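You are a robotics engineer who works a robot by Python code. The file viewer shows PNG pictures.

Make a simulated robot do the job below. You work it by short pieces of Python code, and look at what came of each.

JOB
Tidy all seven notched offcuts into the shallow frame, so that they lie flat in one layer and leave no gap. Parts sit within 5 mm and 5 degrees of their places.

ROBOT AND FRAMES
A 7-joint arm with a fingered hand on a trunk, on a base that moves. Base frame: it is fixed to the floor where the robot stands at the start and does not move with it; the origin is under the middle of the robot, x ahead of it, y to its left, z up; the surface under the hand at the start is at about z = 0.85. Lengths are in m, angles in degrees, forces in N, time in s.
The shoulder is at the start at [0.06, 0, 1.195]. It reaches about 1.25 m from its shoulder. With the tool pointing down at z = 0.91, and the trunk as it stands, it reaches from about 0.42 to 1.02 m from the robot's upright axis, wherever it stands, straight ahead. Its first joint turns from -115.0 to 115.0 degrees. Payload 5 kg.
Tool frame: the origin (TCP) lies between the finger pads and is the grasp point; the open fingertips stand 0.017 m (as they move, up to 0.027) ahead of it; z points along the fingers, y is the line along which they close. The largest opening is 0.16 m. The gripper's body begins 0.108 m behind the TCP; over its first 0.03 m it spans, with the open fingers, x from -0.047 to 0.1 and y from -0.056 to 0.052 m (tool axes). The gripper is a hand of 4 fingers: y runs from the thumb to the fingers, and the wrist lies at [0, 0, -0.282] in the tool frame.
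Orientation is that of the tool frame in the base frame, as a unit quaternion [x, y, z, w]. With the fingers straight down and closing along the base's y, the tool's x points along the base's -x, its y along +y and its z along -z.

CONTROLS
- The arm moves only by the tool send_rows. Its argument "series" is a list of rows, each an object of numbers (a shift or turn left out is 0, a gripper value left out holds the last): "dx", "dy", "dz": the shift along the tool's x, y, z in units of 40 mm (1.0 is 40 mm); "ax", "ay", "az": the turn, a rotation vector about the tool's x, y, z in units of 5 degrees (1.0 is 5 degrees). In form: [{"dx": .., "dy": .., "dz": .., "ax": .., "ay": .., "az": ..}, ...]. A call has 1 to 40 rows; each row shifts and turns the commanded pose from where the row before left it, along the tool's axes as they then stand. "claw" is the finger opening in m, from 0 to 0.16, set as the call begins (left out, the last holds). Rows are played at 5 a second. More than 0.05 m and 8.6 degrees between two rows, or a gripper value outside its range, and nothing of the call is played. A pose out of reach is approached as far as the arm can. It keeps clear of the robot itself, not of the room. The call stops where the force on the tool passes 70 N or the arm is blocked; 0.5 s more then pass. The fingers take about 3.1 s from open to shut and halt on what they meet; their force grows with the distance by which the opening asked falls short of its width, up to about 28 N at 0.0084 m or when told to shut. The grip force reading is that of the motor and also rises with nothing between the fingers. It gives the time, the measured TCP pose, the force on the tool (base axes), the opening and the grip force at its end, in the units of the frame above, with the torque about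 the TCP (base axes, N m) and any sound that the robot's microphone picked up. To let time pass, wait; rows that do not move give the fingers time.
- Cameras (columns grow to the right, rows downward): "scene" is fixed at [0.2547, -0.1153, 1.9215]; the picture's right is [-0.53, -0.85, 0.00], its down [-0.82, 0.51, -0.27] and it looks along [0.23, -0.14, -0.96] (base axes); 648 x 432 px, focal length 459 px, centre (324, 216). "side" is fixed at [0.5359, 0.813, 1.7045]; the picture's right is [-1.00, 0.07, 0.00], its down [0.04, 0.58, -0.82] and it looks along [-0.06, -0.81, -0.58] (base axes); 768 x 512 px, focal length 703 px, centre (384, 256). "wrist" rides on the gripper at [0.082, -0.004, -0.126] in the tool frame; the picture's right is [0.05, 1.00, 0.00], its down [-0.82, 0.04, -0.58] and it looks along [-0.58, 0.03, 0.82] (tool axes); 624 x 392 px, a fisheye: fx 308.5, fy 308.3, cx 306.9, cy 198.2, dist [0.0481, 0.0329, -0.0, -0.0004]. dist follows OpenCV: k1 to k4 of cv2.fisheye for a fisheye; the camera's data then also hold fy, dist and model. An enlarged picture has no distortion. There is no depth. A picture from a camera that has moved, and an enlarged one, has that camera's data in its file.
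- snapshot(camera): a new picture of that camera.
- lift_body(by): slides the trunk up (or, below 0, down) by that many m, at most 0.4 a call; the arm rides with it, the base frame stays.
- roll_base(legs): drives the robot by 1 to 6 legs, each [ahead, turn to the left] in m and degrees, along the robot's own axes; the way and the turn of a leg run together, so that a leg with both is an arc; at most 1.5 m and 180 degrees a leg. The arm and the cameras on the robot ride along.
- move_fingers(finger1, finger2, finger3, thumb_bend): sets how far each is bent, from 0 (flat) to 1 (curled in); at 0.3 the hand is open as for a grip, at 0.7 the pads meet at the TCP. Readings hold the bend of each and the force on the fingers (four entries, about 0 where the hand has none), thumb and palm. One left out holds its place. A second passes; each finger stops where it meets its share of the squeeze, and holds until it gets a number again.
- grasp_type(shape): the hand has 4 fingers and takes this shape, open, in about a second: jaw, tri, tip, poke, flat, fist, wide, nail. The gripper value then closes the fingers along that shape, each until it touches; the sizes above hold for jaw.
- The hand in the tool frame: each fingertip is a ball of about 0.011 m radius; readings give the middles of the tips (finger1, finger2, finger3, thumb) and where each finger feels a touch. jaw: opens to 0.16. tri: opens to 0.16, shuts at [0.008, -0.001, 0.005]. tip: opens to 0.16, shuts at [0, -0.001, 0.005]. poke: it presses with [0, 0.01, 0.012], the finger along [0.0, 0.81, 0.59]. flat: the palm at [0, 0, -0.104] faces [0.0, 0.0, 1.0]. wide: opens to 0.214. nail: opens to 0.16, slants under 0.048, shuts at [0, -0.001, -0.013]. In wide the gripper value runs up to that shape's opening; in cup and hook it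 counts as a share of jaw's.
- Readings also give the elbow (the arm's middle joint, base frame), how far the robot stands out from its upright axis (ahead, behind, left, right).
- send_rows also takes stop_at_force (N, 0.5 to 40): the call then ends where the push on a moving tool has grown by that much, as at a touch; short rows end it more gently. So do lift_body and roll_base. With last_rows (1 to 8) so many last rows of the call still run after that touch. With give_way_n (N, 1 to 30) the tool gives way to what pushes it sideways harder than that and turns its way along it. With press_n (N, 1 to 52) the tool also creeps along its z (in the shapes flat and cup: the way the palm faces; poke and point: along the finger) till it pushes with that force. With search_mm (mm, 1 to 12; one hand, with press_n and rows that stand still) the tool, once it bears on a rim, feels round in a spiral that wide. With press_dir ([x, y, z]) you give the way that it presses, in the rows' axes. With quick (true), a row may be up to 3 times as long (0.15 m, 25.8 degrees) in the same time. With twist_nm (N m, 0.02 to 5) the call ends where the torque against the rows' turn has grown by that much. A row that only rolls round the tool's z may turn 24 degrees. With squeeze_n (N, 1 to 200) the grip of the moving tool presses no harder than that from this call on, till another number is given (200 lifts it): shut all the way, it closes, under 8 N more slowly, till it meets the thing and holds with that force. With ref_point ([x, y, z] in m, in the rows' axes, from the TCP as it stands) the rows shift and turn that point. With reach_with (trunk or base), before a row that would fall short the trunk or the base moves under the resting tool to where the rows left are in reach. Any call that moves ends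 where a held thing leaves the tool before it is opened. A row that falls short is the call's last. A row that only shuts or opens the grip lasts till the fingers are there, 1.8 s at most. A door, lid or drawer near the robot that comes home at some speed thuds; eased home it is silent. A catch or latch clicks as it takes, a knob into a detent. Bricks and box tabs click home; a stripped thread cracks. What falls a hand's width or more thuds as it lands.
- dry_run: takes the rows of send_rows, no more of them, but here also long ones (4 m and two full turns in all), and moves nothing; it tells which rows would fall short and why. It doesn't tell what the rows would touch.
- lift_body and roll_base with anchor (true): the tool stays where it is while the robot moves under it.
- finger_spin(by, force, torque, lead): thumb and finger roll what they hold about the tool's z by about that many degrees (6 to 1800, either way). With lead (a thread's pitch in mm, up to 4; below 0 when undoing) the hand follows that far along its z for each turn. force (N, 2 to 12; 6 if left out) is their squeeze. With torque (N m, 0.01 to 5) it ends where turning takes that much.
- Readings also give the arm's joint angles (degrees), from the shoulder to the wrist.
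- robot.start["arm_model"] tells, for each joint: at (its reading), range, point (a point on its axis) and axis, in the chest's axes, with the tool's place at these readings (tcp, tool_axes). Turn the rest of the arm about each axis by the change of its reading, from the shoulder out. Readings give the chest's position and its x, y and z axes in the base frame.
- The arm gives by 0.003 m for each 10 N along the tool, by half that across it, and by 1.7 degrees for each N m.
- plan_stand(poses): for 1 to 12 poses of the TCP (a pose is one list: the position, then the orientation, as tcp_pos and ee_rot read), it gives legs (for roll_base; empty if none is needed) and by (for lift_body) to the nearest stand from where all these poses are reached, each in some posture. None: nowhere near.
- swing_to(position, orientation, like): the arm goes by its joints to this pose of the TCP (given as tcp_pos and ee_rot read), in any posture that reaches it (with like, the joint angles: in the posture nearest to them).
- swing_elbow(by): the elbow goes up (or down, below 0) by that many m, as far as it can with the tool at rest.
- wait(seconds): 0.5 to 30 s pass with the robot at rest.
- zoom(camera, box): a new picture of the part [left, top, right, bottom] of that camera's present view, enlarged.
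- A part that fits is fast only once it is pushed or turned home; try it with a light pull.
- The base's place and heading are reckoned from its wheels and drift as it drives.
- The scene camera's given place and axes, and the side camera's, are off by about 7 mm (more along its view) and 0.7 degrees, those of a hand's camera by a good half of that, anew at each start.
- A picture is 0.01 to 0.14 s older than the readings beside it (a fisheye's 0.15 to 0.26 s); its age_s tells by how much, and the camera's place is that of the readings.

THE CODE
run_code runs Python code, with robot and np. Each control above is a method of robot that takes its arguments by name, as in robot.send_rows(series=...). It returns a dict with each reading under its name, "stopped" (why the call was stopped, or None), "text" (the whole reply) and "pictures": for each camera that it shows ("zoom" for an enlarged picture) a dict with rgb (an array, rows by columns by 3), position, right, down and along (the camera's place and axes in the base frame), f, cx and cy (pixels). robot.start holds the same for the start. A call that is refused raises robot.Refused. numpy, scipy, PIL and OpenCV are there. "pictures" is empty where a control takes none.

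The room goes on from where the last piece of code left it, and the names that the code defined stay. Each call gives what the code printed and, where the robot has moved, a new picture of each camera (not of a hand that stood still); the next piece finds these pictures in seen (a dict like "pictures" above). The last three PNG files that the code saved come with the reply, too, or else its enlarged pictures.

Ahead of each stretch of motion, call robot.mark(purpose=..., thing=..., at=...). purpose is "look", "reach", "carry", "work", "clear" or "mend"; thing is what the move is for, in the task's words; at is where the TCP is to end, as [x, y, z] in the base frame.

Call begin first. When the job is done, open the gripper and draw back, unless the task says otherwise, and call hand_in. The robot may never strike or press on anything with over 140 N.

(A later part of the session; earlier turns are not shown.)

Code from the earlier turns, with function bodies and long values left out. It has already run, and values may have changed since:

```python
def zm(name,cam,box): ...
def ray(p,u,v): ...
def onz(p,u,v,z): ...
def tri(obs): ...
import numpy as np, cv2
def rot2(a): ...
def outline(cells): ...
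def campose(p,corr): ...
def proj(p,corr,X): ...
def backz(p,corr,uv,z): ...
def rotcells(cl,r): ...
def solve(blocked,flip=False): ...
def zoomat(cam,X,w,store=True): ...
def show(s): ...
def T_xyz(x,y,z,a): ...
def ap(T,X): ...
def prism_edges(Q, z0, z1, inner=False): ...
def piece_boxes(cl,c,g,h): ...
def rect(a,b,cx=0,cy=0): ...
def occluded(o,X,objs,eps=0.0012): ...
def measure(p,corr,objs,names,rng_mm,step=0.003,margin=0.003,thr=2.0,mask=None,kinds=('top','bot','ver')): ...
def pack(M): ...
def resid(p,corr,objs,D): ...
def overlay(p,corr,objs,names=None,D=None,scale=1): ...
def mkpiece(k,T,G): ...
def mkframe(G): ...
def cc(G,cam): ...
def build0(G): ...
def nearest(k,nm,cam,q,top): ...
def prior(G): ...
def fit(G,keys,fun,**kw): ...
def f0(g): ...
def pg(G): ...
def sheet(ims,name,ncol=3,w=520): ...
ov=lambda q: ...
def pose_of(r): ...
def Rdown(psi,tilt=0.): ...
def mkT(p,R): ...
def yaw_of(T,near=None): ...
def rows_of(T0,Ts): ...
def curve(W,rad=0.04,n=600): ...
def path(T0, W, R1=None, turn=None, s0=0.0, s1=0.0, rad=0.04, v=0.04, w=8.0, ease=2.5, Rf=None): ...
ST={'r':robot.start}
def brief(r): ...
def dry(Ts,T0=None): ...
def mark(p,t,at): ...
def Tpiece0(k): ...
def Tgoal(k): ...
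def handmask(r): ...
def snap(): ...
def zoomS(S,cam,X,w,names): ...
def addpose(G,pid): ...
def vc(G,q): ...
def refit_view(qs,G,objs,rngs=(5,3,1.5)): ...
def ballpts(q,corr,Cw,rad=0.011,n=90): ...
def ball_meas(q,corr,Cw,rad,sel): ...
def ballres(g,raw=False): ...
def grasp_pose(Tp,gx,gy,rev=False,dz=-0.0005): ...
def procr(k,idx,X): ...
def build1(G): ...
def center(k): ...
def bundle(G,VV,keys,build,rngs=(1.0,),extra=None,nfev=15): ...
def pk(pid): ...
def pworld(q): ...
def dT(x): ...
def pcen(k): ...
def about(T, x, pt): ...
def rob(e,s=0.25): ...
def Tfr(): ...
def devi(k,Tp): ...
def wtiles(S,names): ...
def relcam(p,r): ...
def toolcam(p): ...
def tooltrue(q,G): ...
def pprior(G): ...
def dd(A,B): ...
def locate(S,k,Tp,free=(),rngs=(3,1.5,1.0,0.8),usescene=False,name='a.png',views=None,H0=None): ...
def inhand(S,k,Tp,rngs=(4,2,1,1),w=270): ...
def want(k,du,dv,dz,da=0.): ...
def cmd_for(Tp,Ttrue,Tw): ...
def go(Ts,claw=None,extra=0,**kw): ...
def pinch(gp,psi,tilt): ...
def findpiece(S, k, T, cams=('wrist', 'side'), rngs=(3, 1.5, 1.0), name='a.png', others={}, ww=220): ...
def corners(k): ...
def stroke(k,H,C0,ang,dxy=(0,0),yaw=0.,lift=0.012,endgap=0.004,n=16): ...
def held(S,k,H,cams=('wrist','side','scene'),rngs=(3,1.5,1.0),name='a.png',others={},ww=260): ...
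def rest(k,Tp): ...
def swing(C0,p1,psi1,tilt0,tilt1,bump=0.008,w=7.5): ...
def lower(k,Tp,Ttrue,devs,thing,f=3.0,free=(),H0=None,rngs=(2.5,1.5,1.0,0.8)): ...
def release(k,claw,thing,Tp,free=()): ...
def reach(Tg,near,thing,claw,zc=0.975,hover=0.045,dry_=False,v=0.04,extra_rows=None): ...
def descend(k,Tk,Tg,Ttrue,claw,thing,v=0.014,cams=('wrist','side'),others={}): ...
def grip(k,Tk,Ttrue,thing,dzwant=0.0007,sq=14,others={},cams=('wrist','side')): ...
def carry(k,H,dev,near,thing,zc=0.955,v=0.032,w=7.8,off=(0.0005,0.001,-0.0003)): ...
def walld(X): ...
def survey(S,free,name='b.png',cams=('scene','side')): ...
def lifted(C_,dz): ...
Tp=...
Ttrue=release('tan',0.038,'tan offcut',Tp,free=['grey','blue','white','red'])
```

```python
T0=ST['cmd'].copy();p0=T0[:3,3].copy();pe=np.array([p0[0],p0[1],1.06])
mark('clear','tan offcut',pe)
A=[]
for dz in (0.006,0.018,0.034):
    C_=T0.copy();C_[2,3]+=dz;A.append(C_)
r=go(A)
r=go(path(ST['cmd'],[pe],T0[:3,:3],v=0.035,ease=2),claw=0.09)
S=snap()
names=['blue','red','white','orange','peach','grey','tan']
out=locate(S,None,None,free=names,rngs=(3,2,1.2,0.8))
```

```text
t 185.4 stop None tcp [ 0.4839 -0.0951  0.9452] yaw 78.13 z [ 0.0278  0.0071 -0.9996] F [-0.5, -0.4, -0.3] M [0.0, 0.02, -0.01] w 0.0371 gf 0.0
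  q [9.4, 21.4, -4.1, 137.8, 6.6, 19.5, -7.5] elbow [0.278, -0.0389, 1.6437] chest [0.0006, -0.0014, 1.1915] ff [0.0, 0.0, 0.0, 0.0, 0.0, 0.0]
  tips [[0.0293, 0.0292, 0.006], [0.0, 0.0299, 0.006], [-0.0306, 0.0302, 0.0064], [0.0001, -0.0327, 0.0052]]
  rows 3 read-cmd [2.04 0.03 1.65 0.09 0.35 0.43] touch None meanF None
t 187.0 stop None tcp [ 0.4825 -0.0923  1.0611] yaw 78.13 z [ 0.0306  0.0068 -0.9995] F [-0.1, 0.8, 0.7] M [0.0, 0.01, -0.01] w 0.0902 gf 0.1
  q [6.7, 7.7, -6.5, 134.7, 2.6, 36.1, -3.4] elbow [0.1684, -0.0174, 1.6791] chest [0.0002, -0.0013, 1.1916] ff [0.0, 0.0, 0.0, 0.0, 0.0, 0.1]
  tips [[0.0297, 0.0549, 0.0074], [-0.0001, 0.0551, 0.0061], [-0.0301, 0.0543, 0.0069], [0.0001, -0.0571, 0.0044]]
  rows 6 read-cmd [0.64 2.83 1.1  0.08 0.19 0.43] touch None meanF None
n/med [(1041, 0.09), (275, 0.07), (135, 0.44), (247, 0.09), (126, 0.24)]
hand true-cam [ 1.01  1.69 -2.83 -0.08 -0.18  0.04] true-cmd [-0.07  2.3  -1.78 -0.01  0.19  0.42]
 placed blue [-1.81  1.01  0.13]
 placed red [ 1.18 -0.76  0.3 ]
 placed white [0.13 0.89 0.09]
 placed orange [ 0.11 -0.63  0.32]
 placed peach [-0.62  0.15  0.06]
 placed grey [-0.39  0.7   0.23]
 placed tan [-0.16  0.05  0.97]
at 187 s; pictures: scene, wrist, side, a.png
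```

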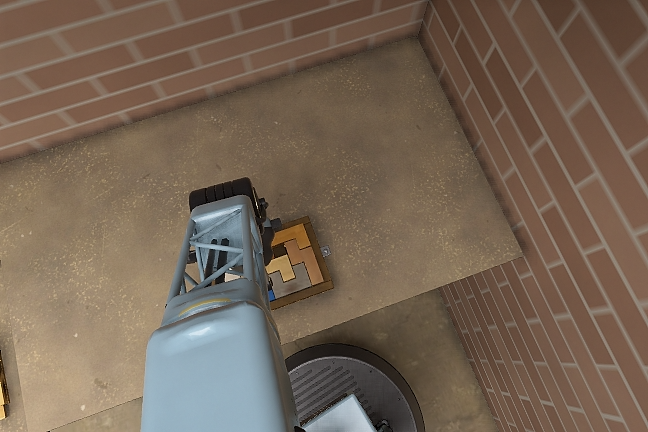

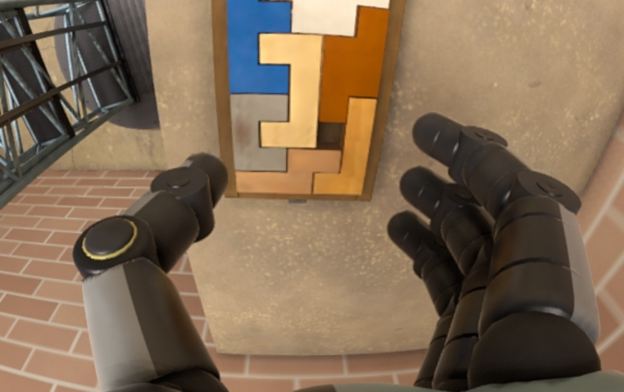

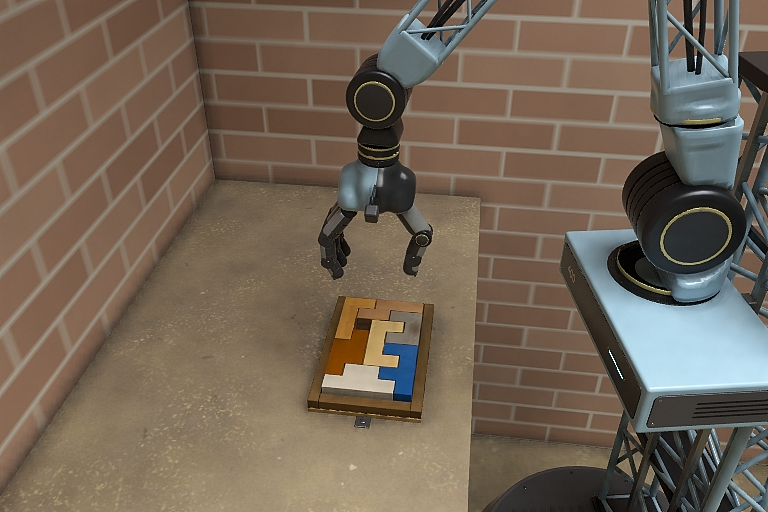

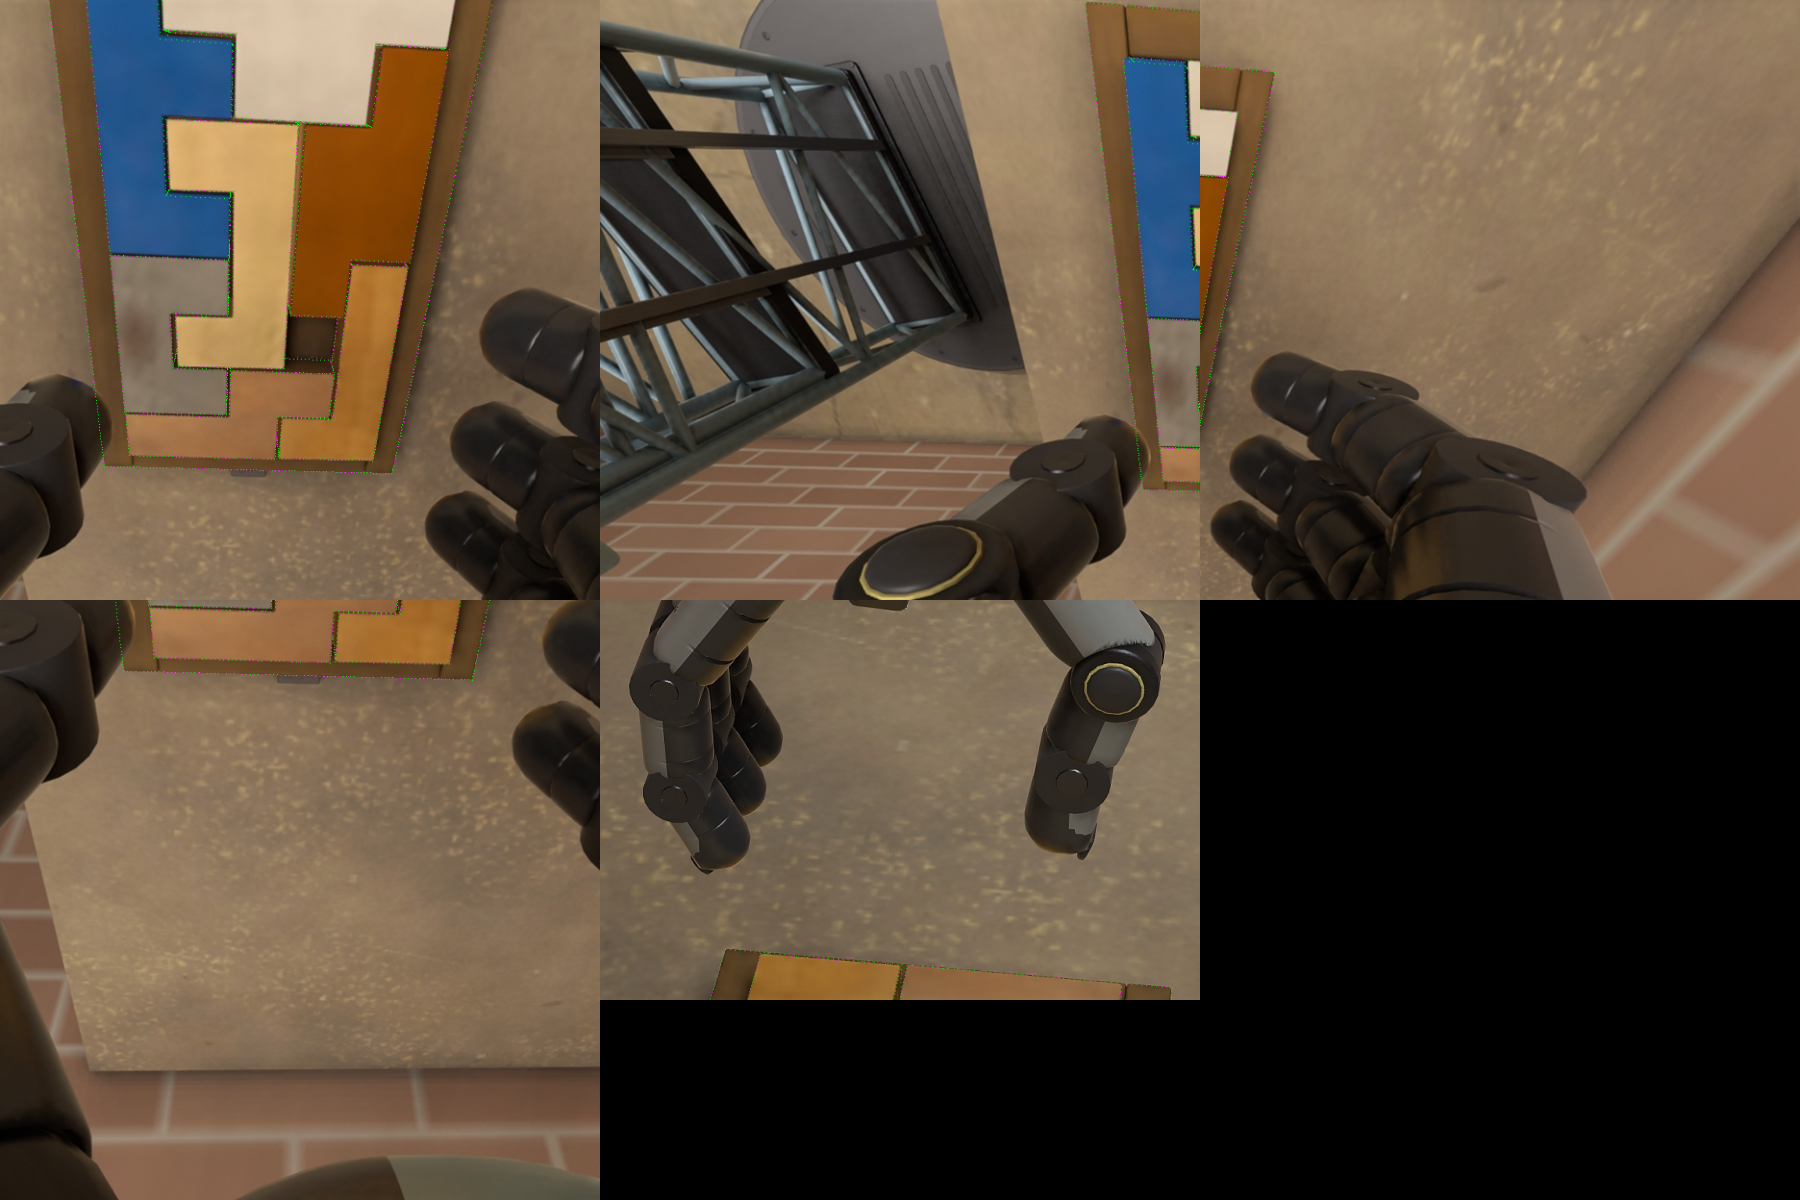

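```python
from PIL import Image
z1=robot.zoom(camera='side',box=[296,288,446,432])['pictures']['zoom']['rgb']
z2=robot.zoom(camera='scene',box=[240,205,348,315])['pictures']['zoom']['rgb']
z3=robot.zoom(camera='wrist',box=[200,0,420,215])['pictures']['zoom']['rgb']
_=survey(S,names,cams=('side',),name='b.png')
ims=[Image.fromarray(np.asarray(z).astype(np.uint8)) for z in (z1,z2,z3)]
ims=[i.resize((int(i.width*700/i.height),700),Image.LANCZOS) for i in ims]
W_=Image.new('RGB',(sum(i.width for i in ims),700));x=0
for i in ims: W_.paste(i,(x,0));x+=i.width
W_.save('final.png')
```

```text
n/med [(995, 0.11), (941, 0.12)]
hand true-cam [0. 0. 0. 0. 0. 0.] true-cmd [-1.08  0.61  1.05  0.07  0.37  0.38]
 placed blue [-1.54  0.64  0.16]
 placed red [ 1.59 -0.95  0.45]
 placed white [0.37 0.61 0.09]
 placed orange [ 0.52 -0.69  0.23]
 placed peach [-0.29  0.03 -0.11]
 placed grey [-0.26  0.57  0.2 ]
 placed tan [ 0.14 -0.2   0.89]
at 187 s; pictures: b.png
```

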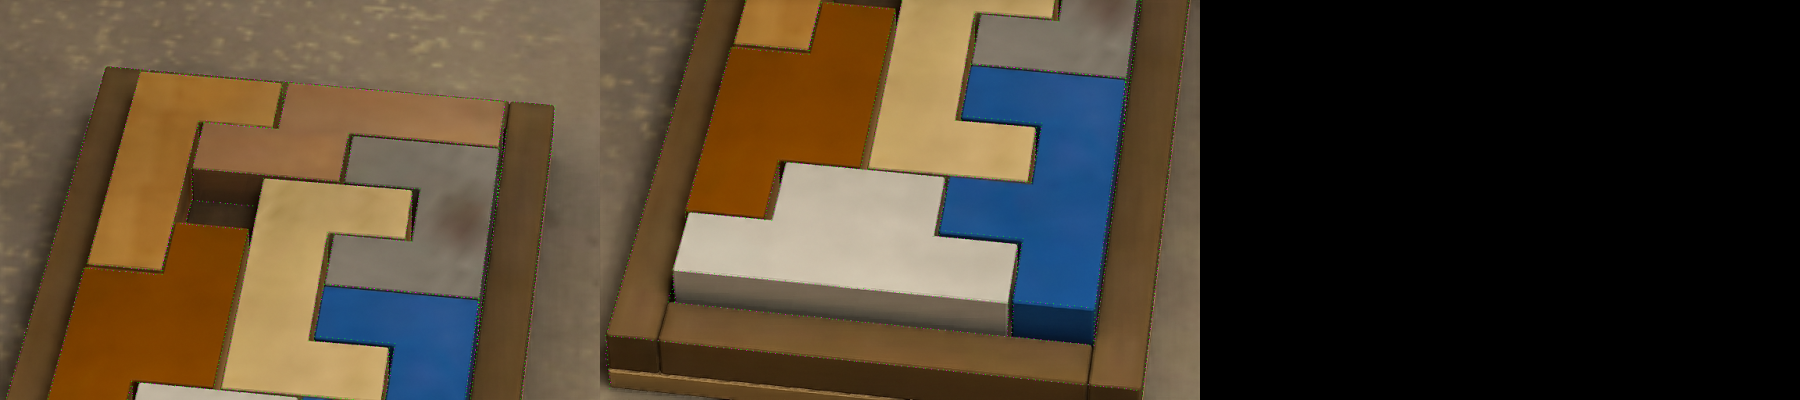

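View /tmp/final.png

```text
The path /tmp/final.png does not exist. Please provide a valid path.
```

```python
import os;print(os.getcwd())
W_.save('a.png')
```

```text
/workdir/runs/start0
at 187 s; pictures: none, as the robot has not moved
```

View /workdir/runs/start0/final.png

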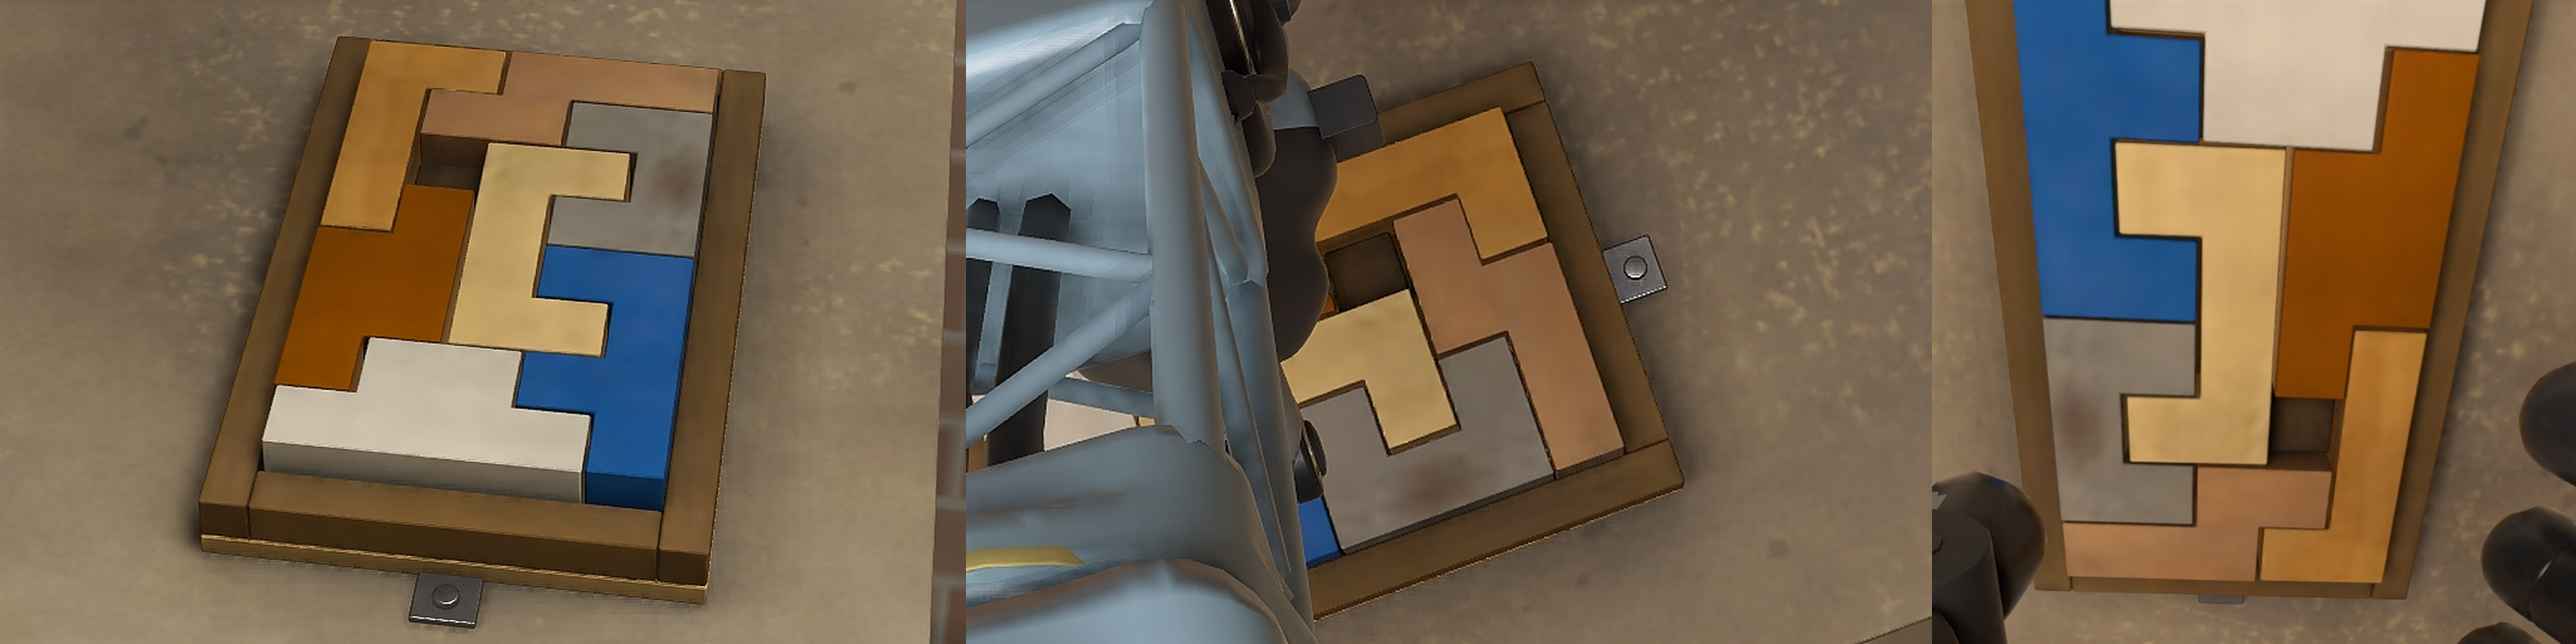

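Request:
hand_in()

```text
Handed in.
```

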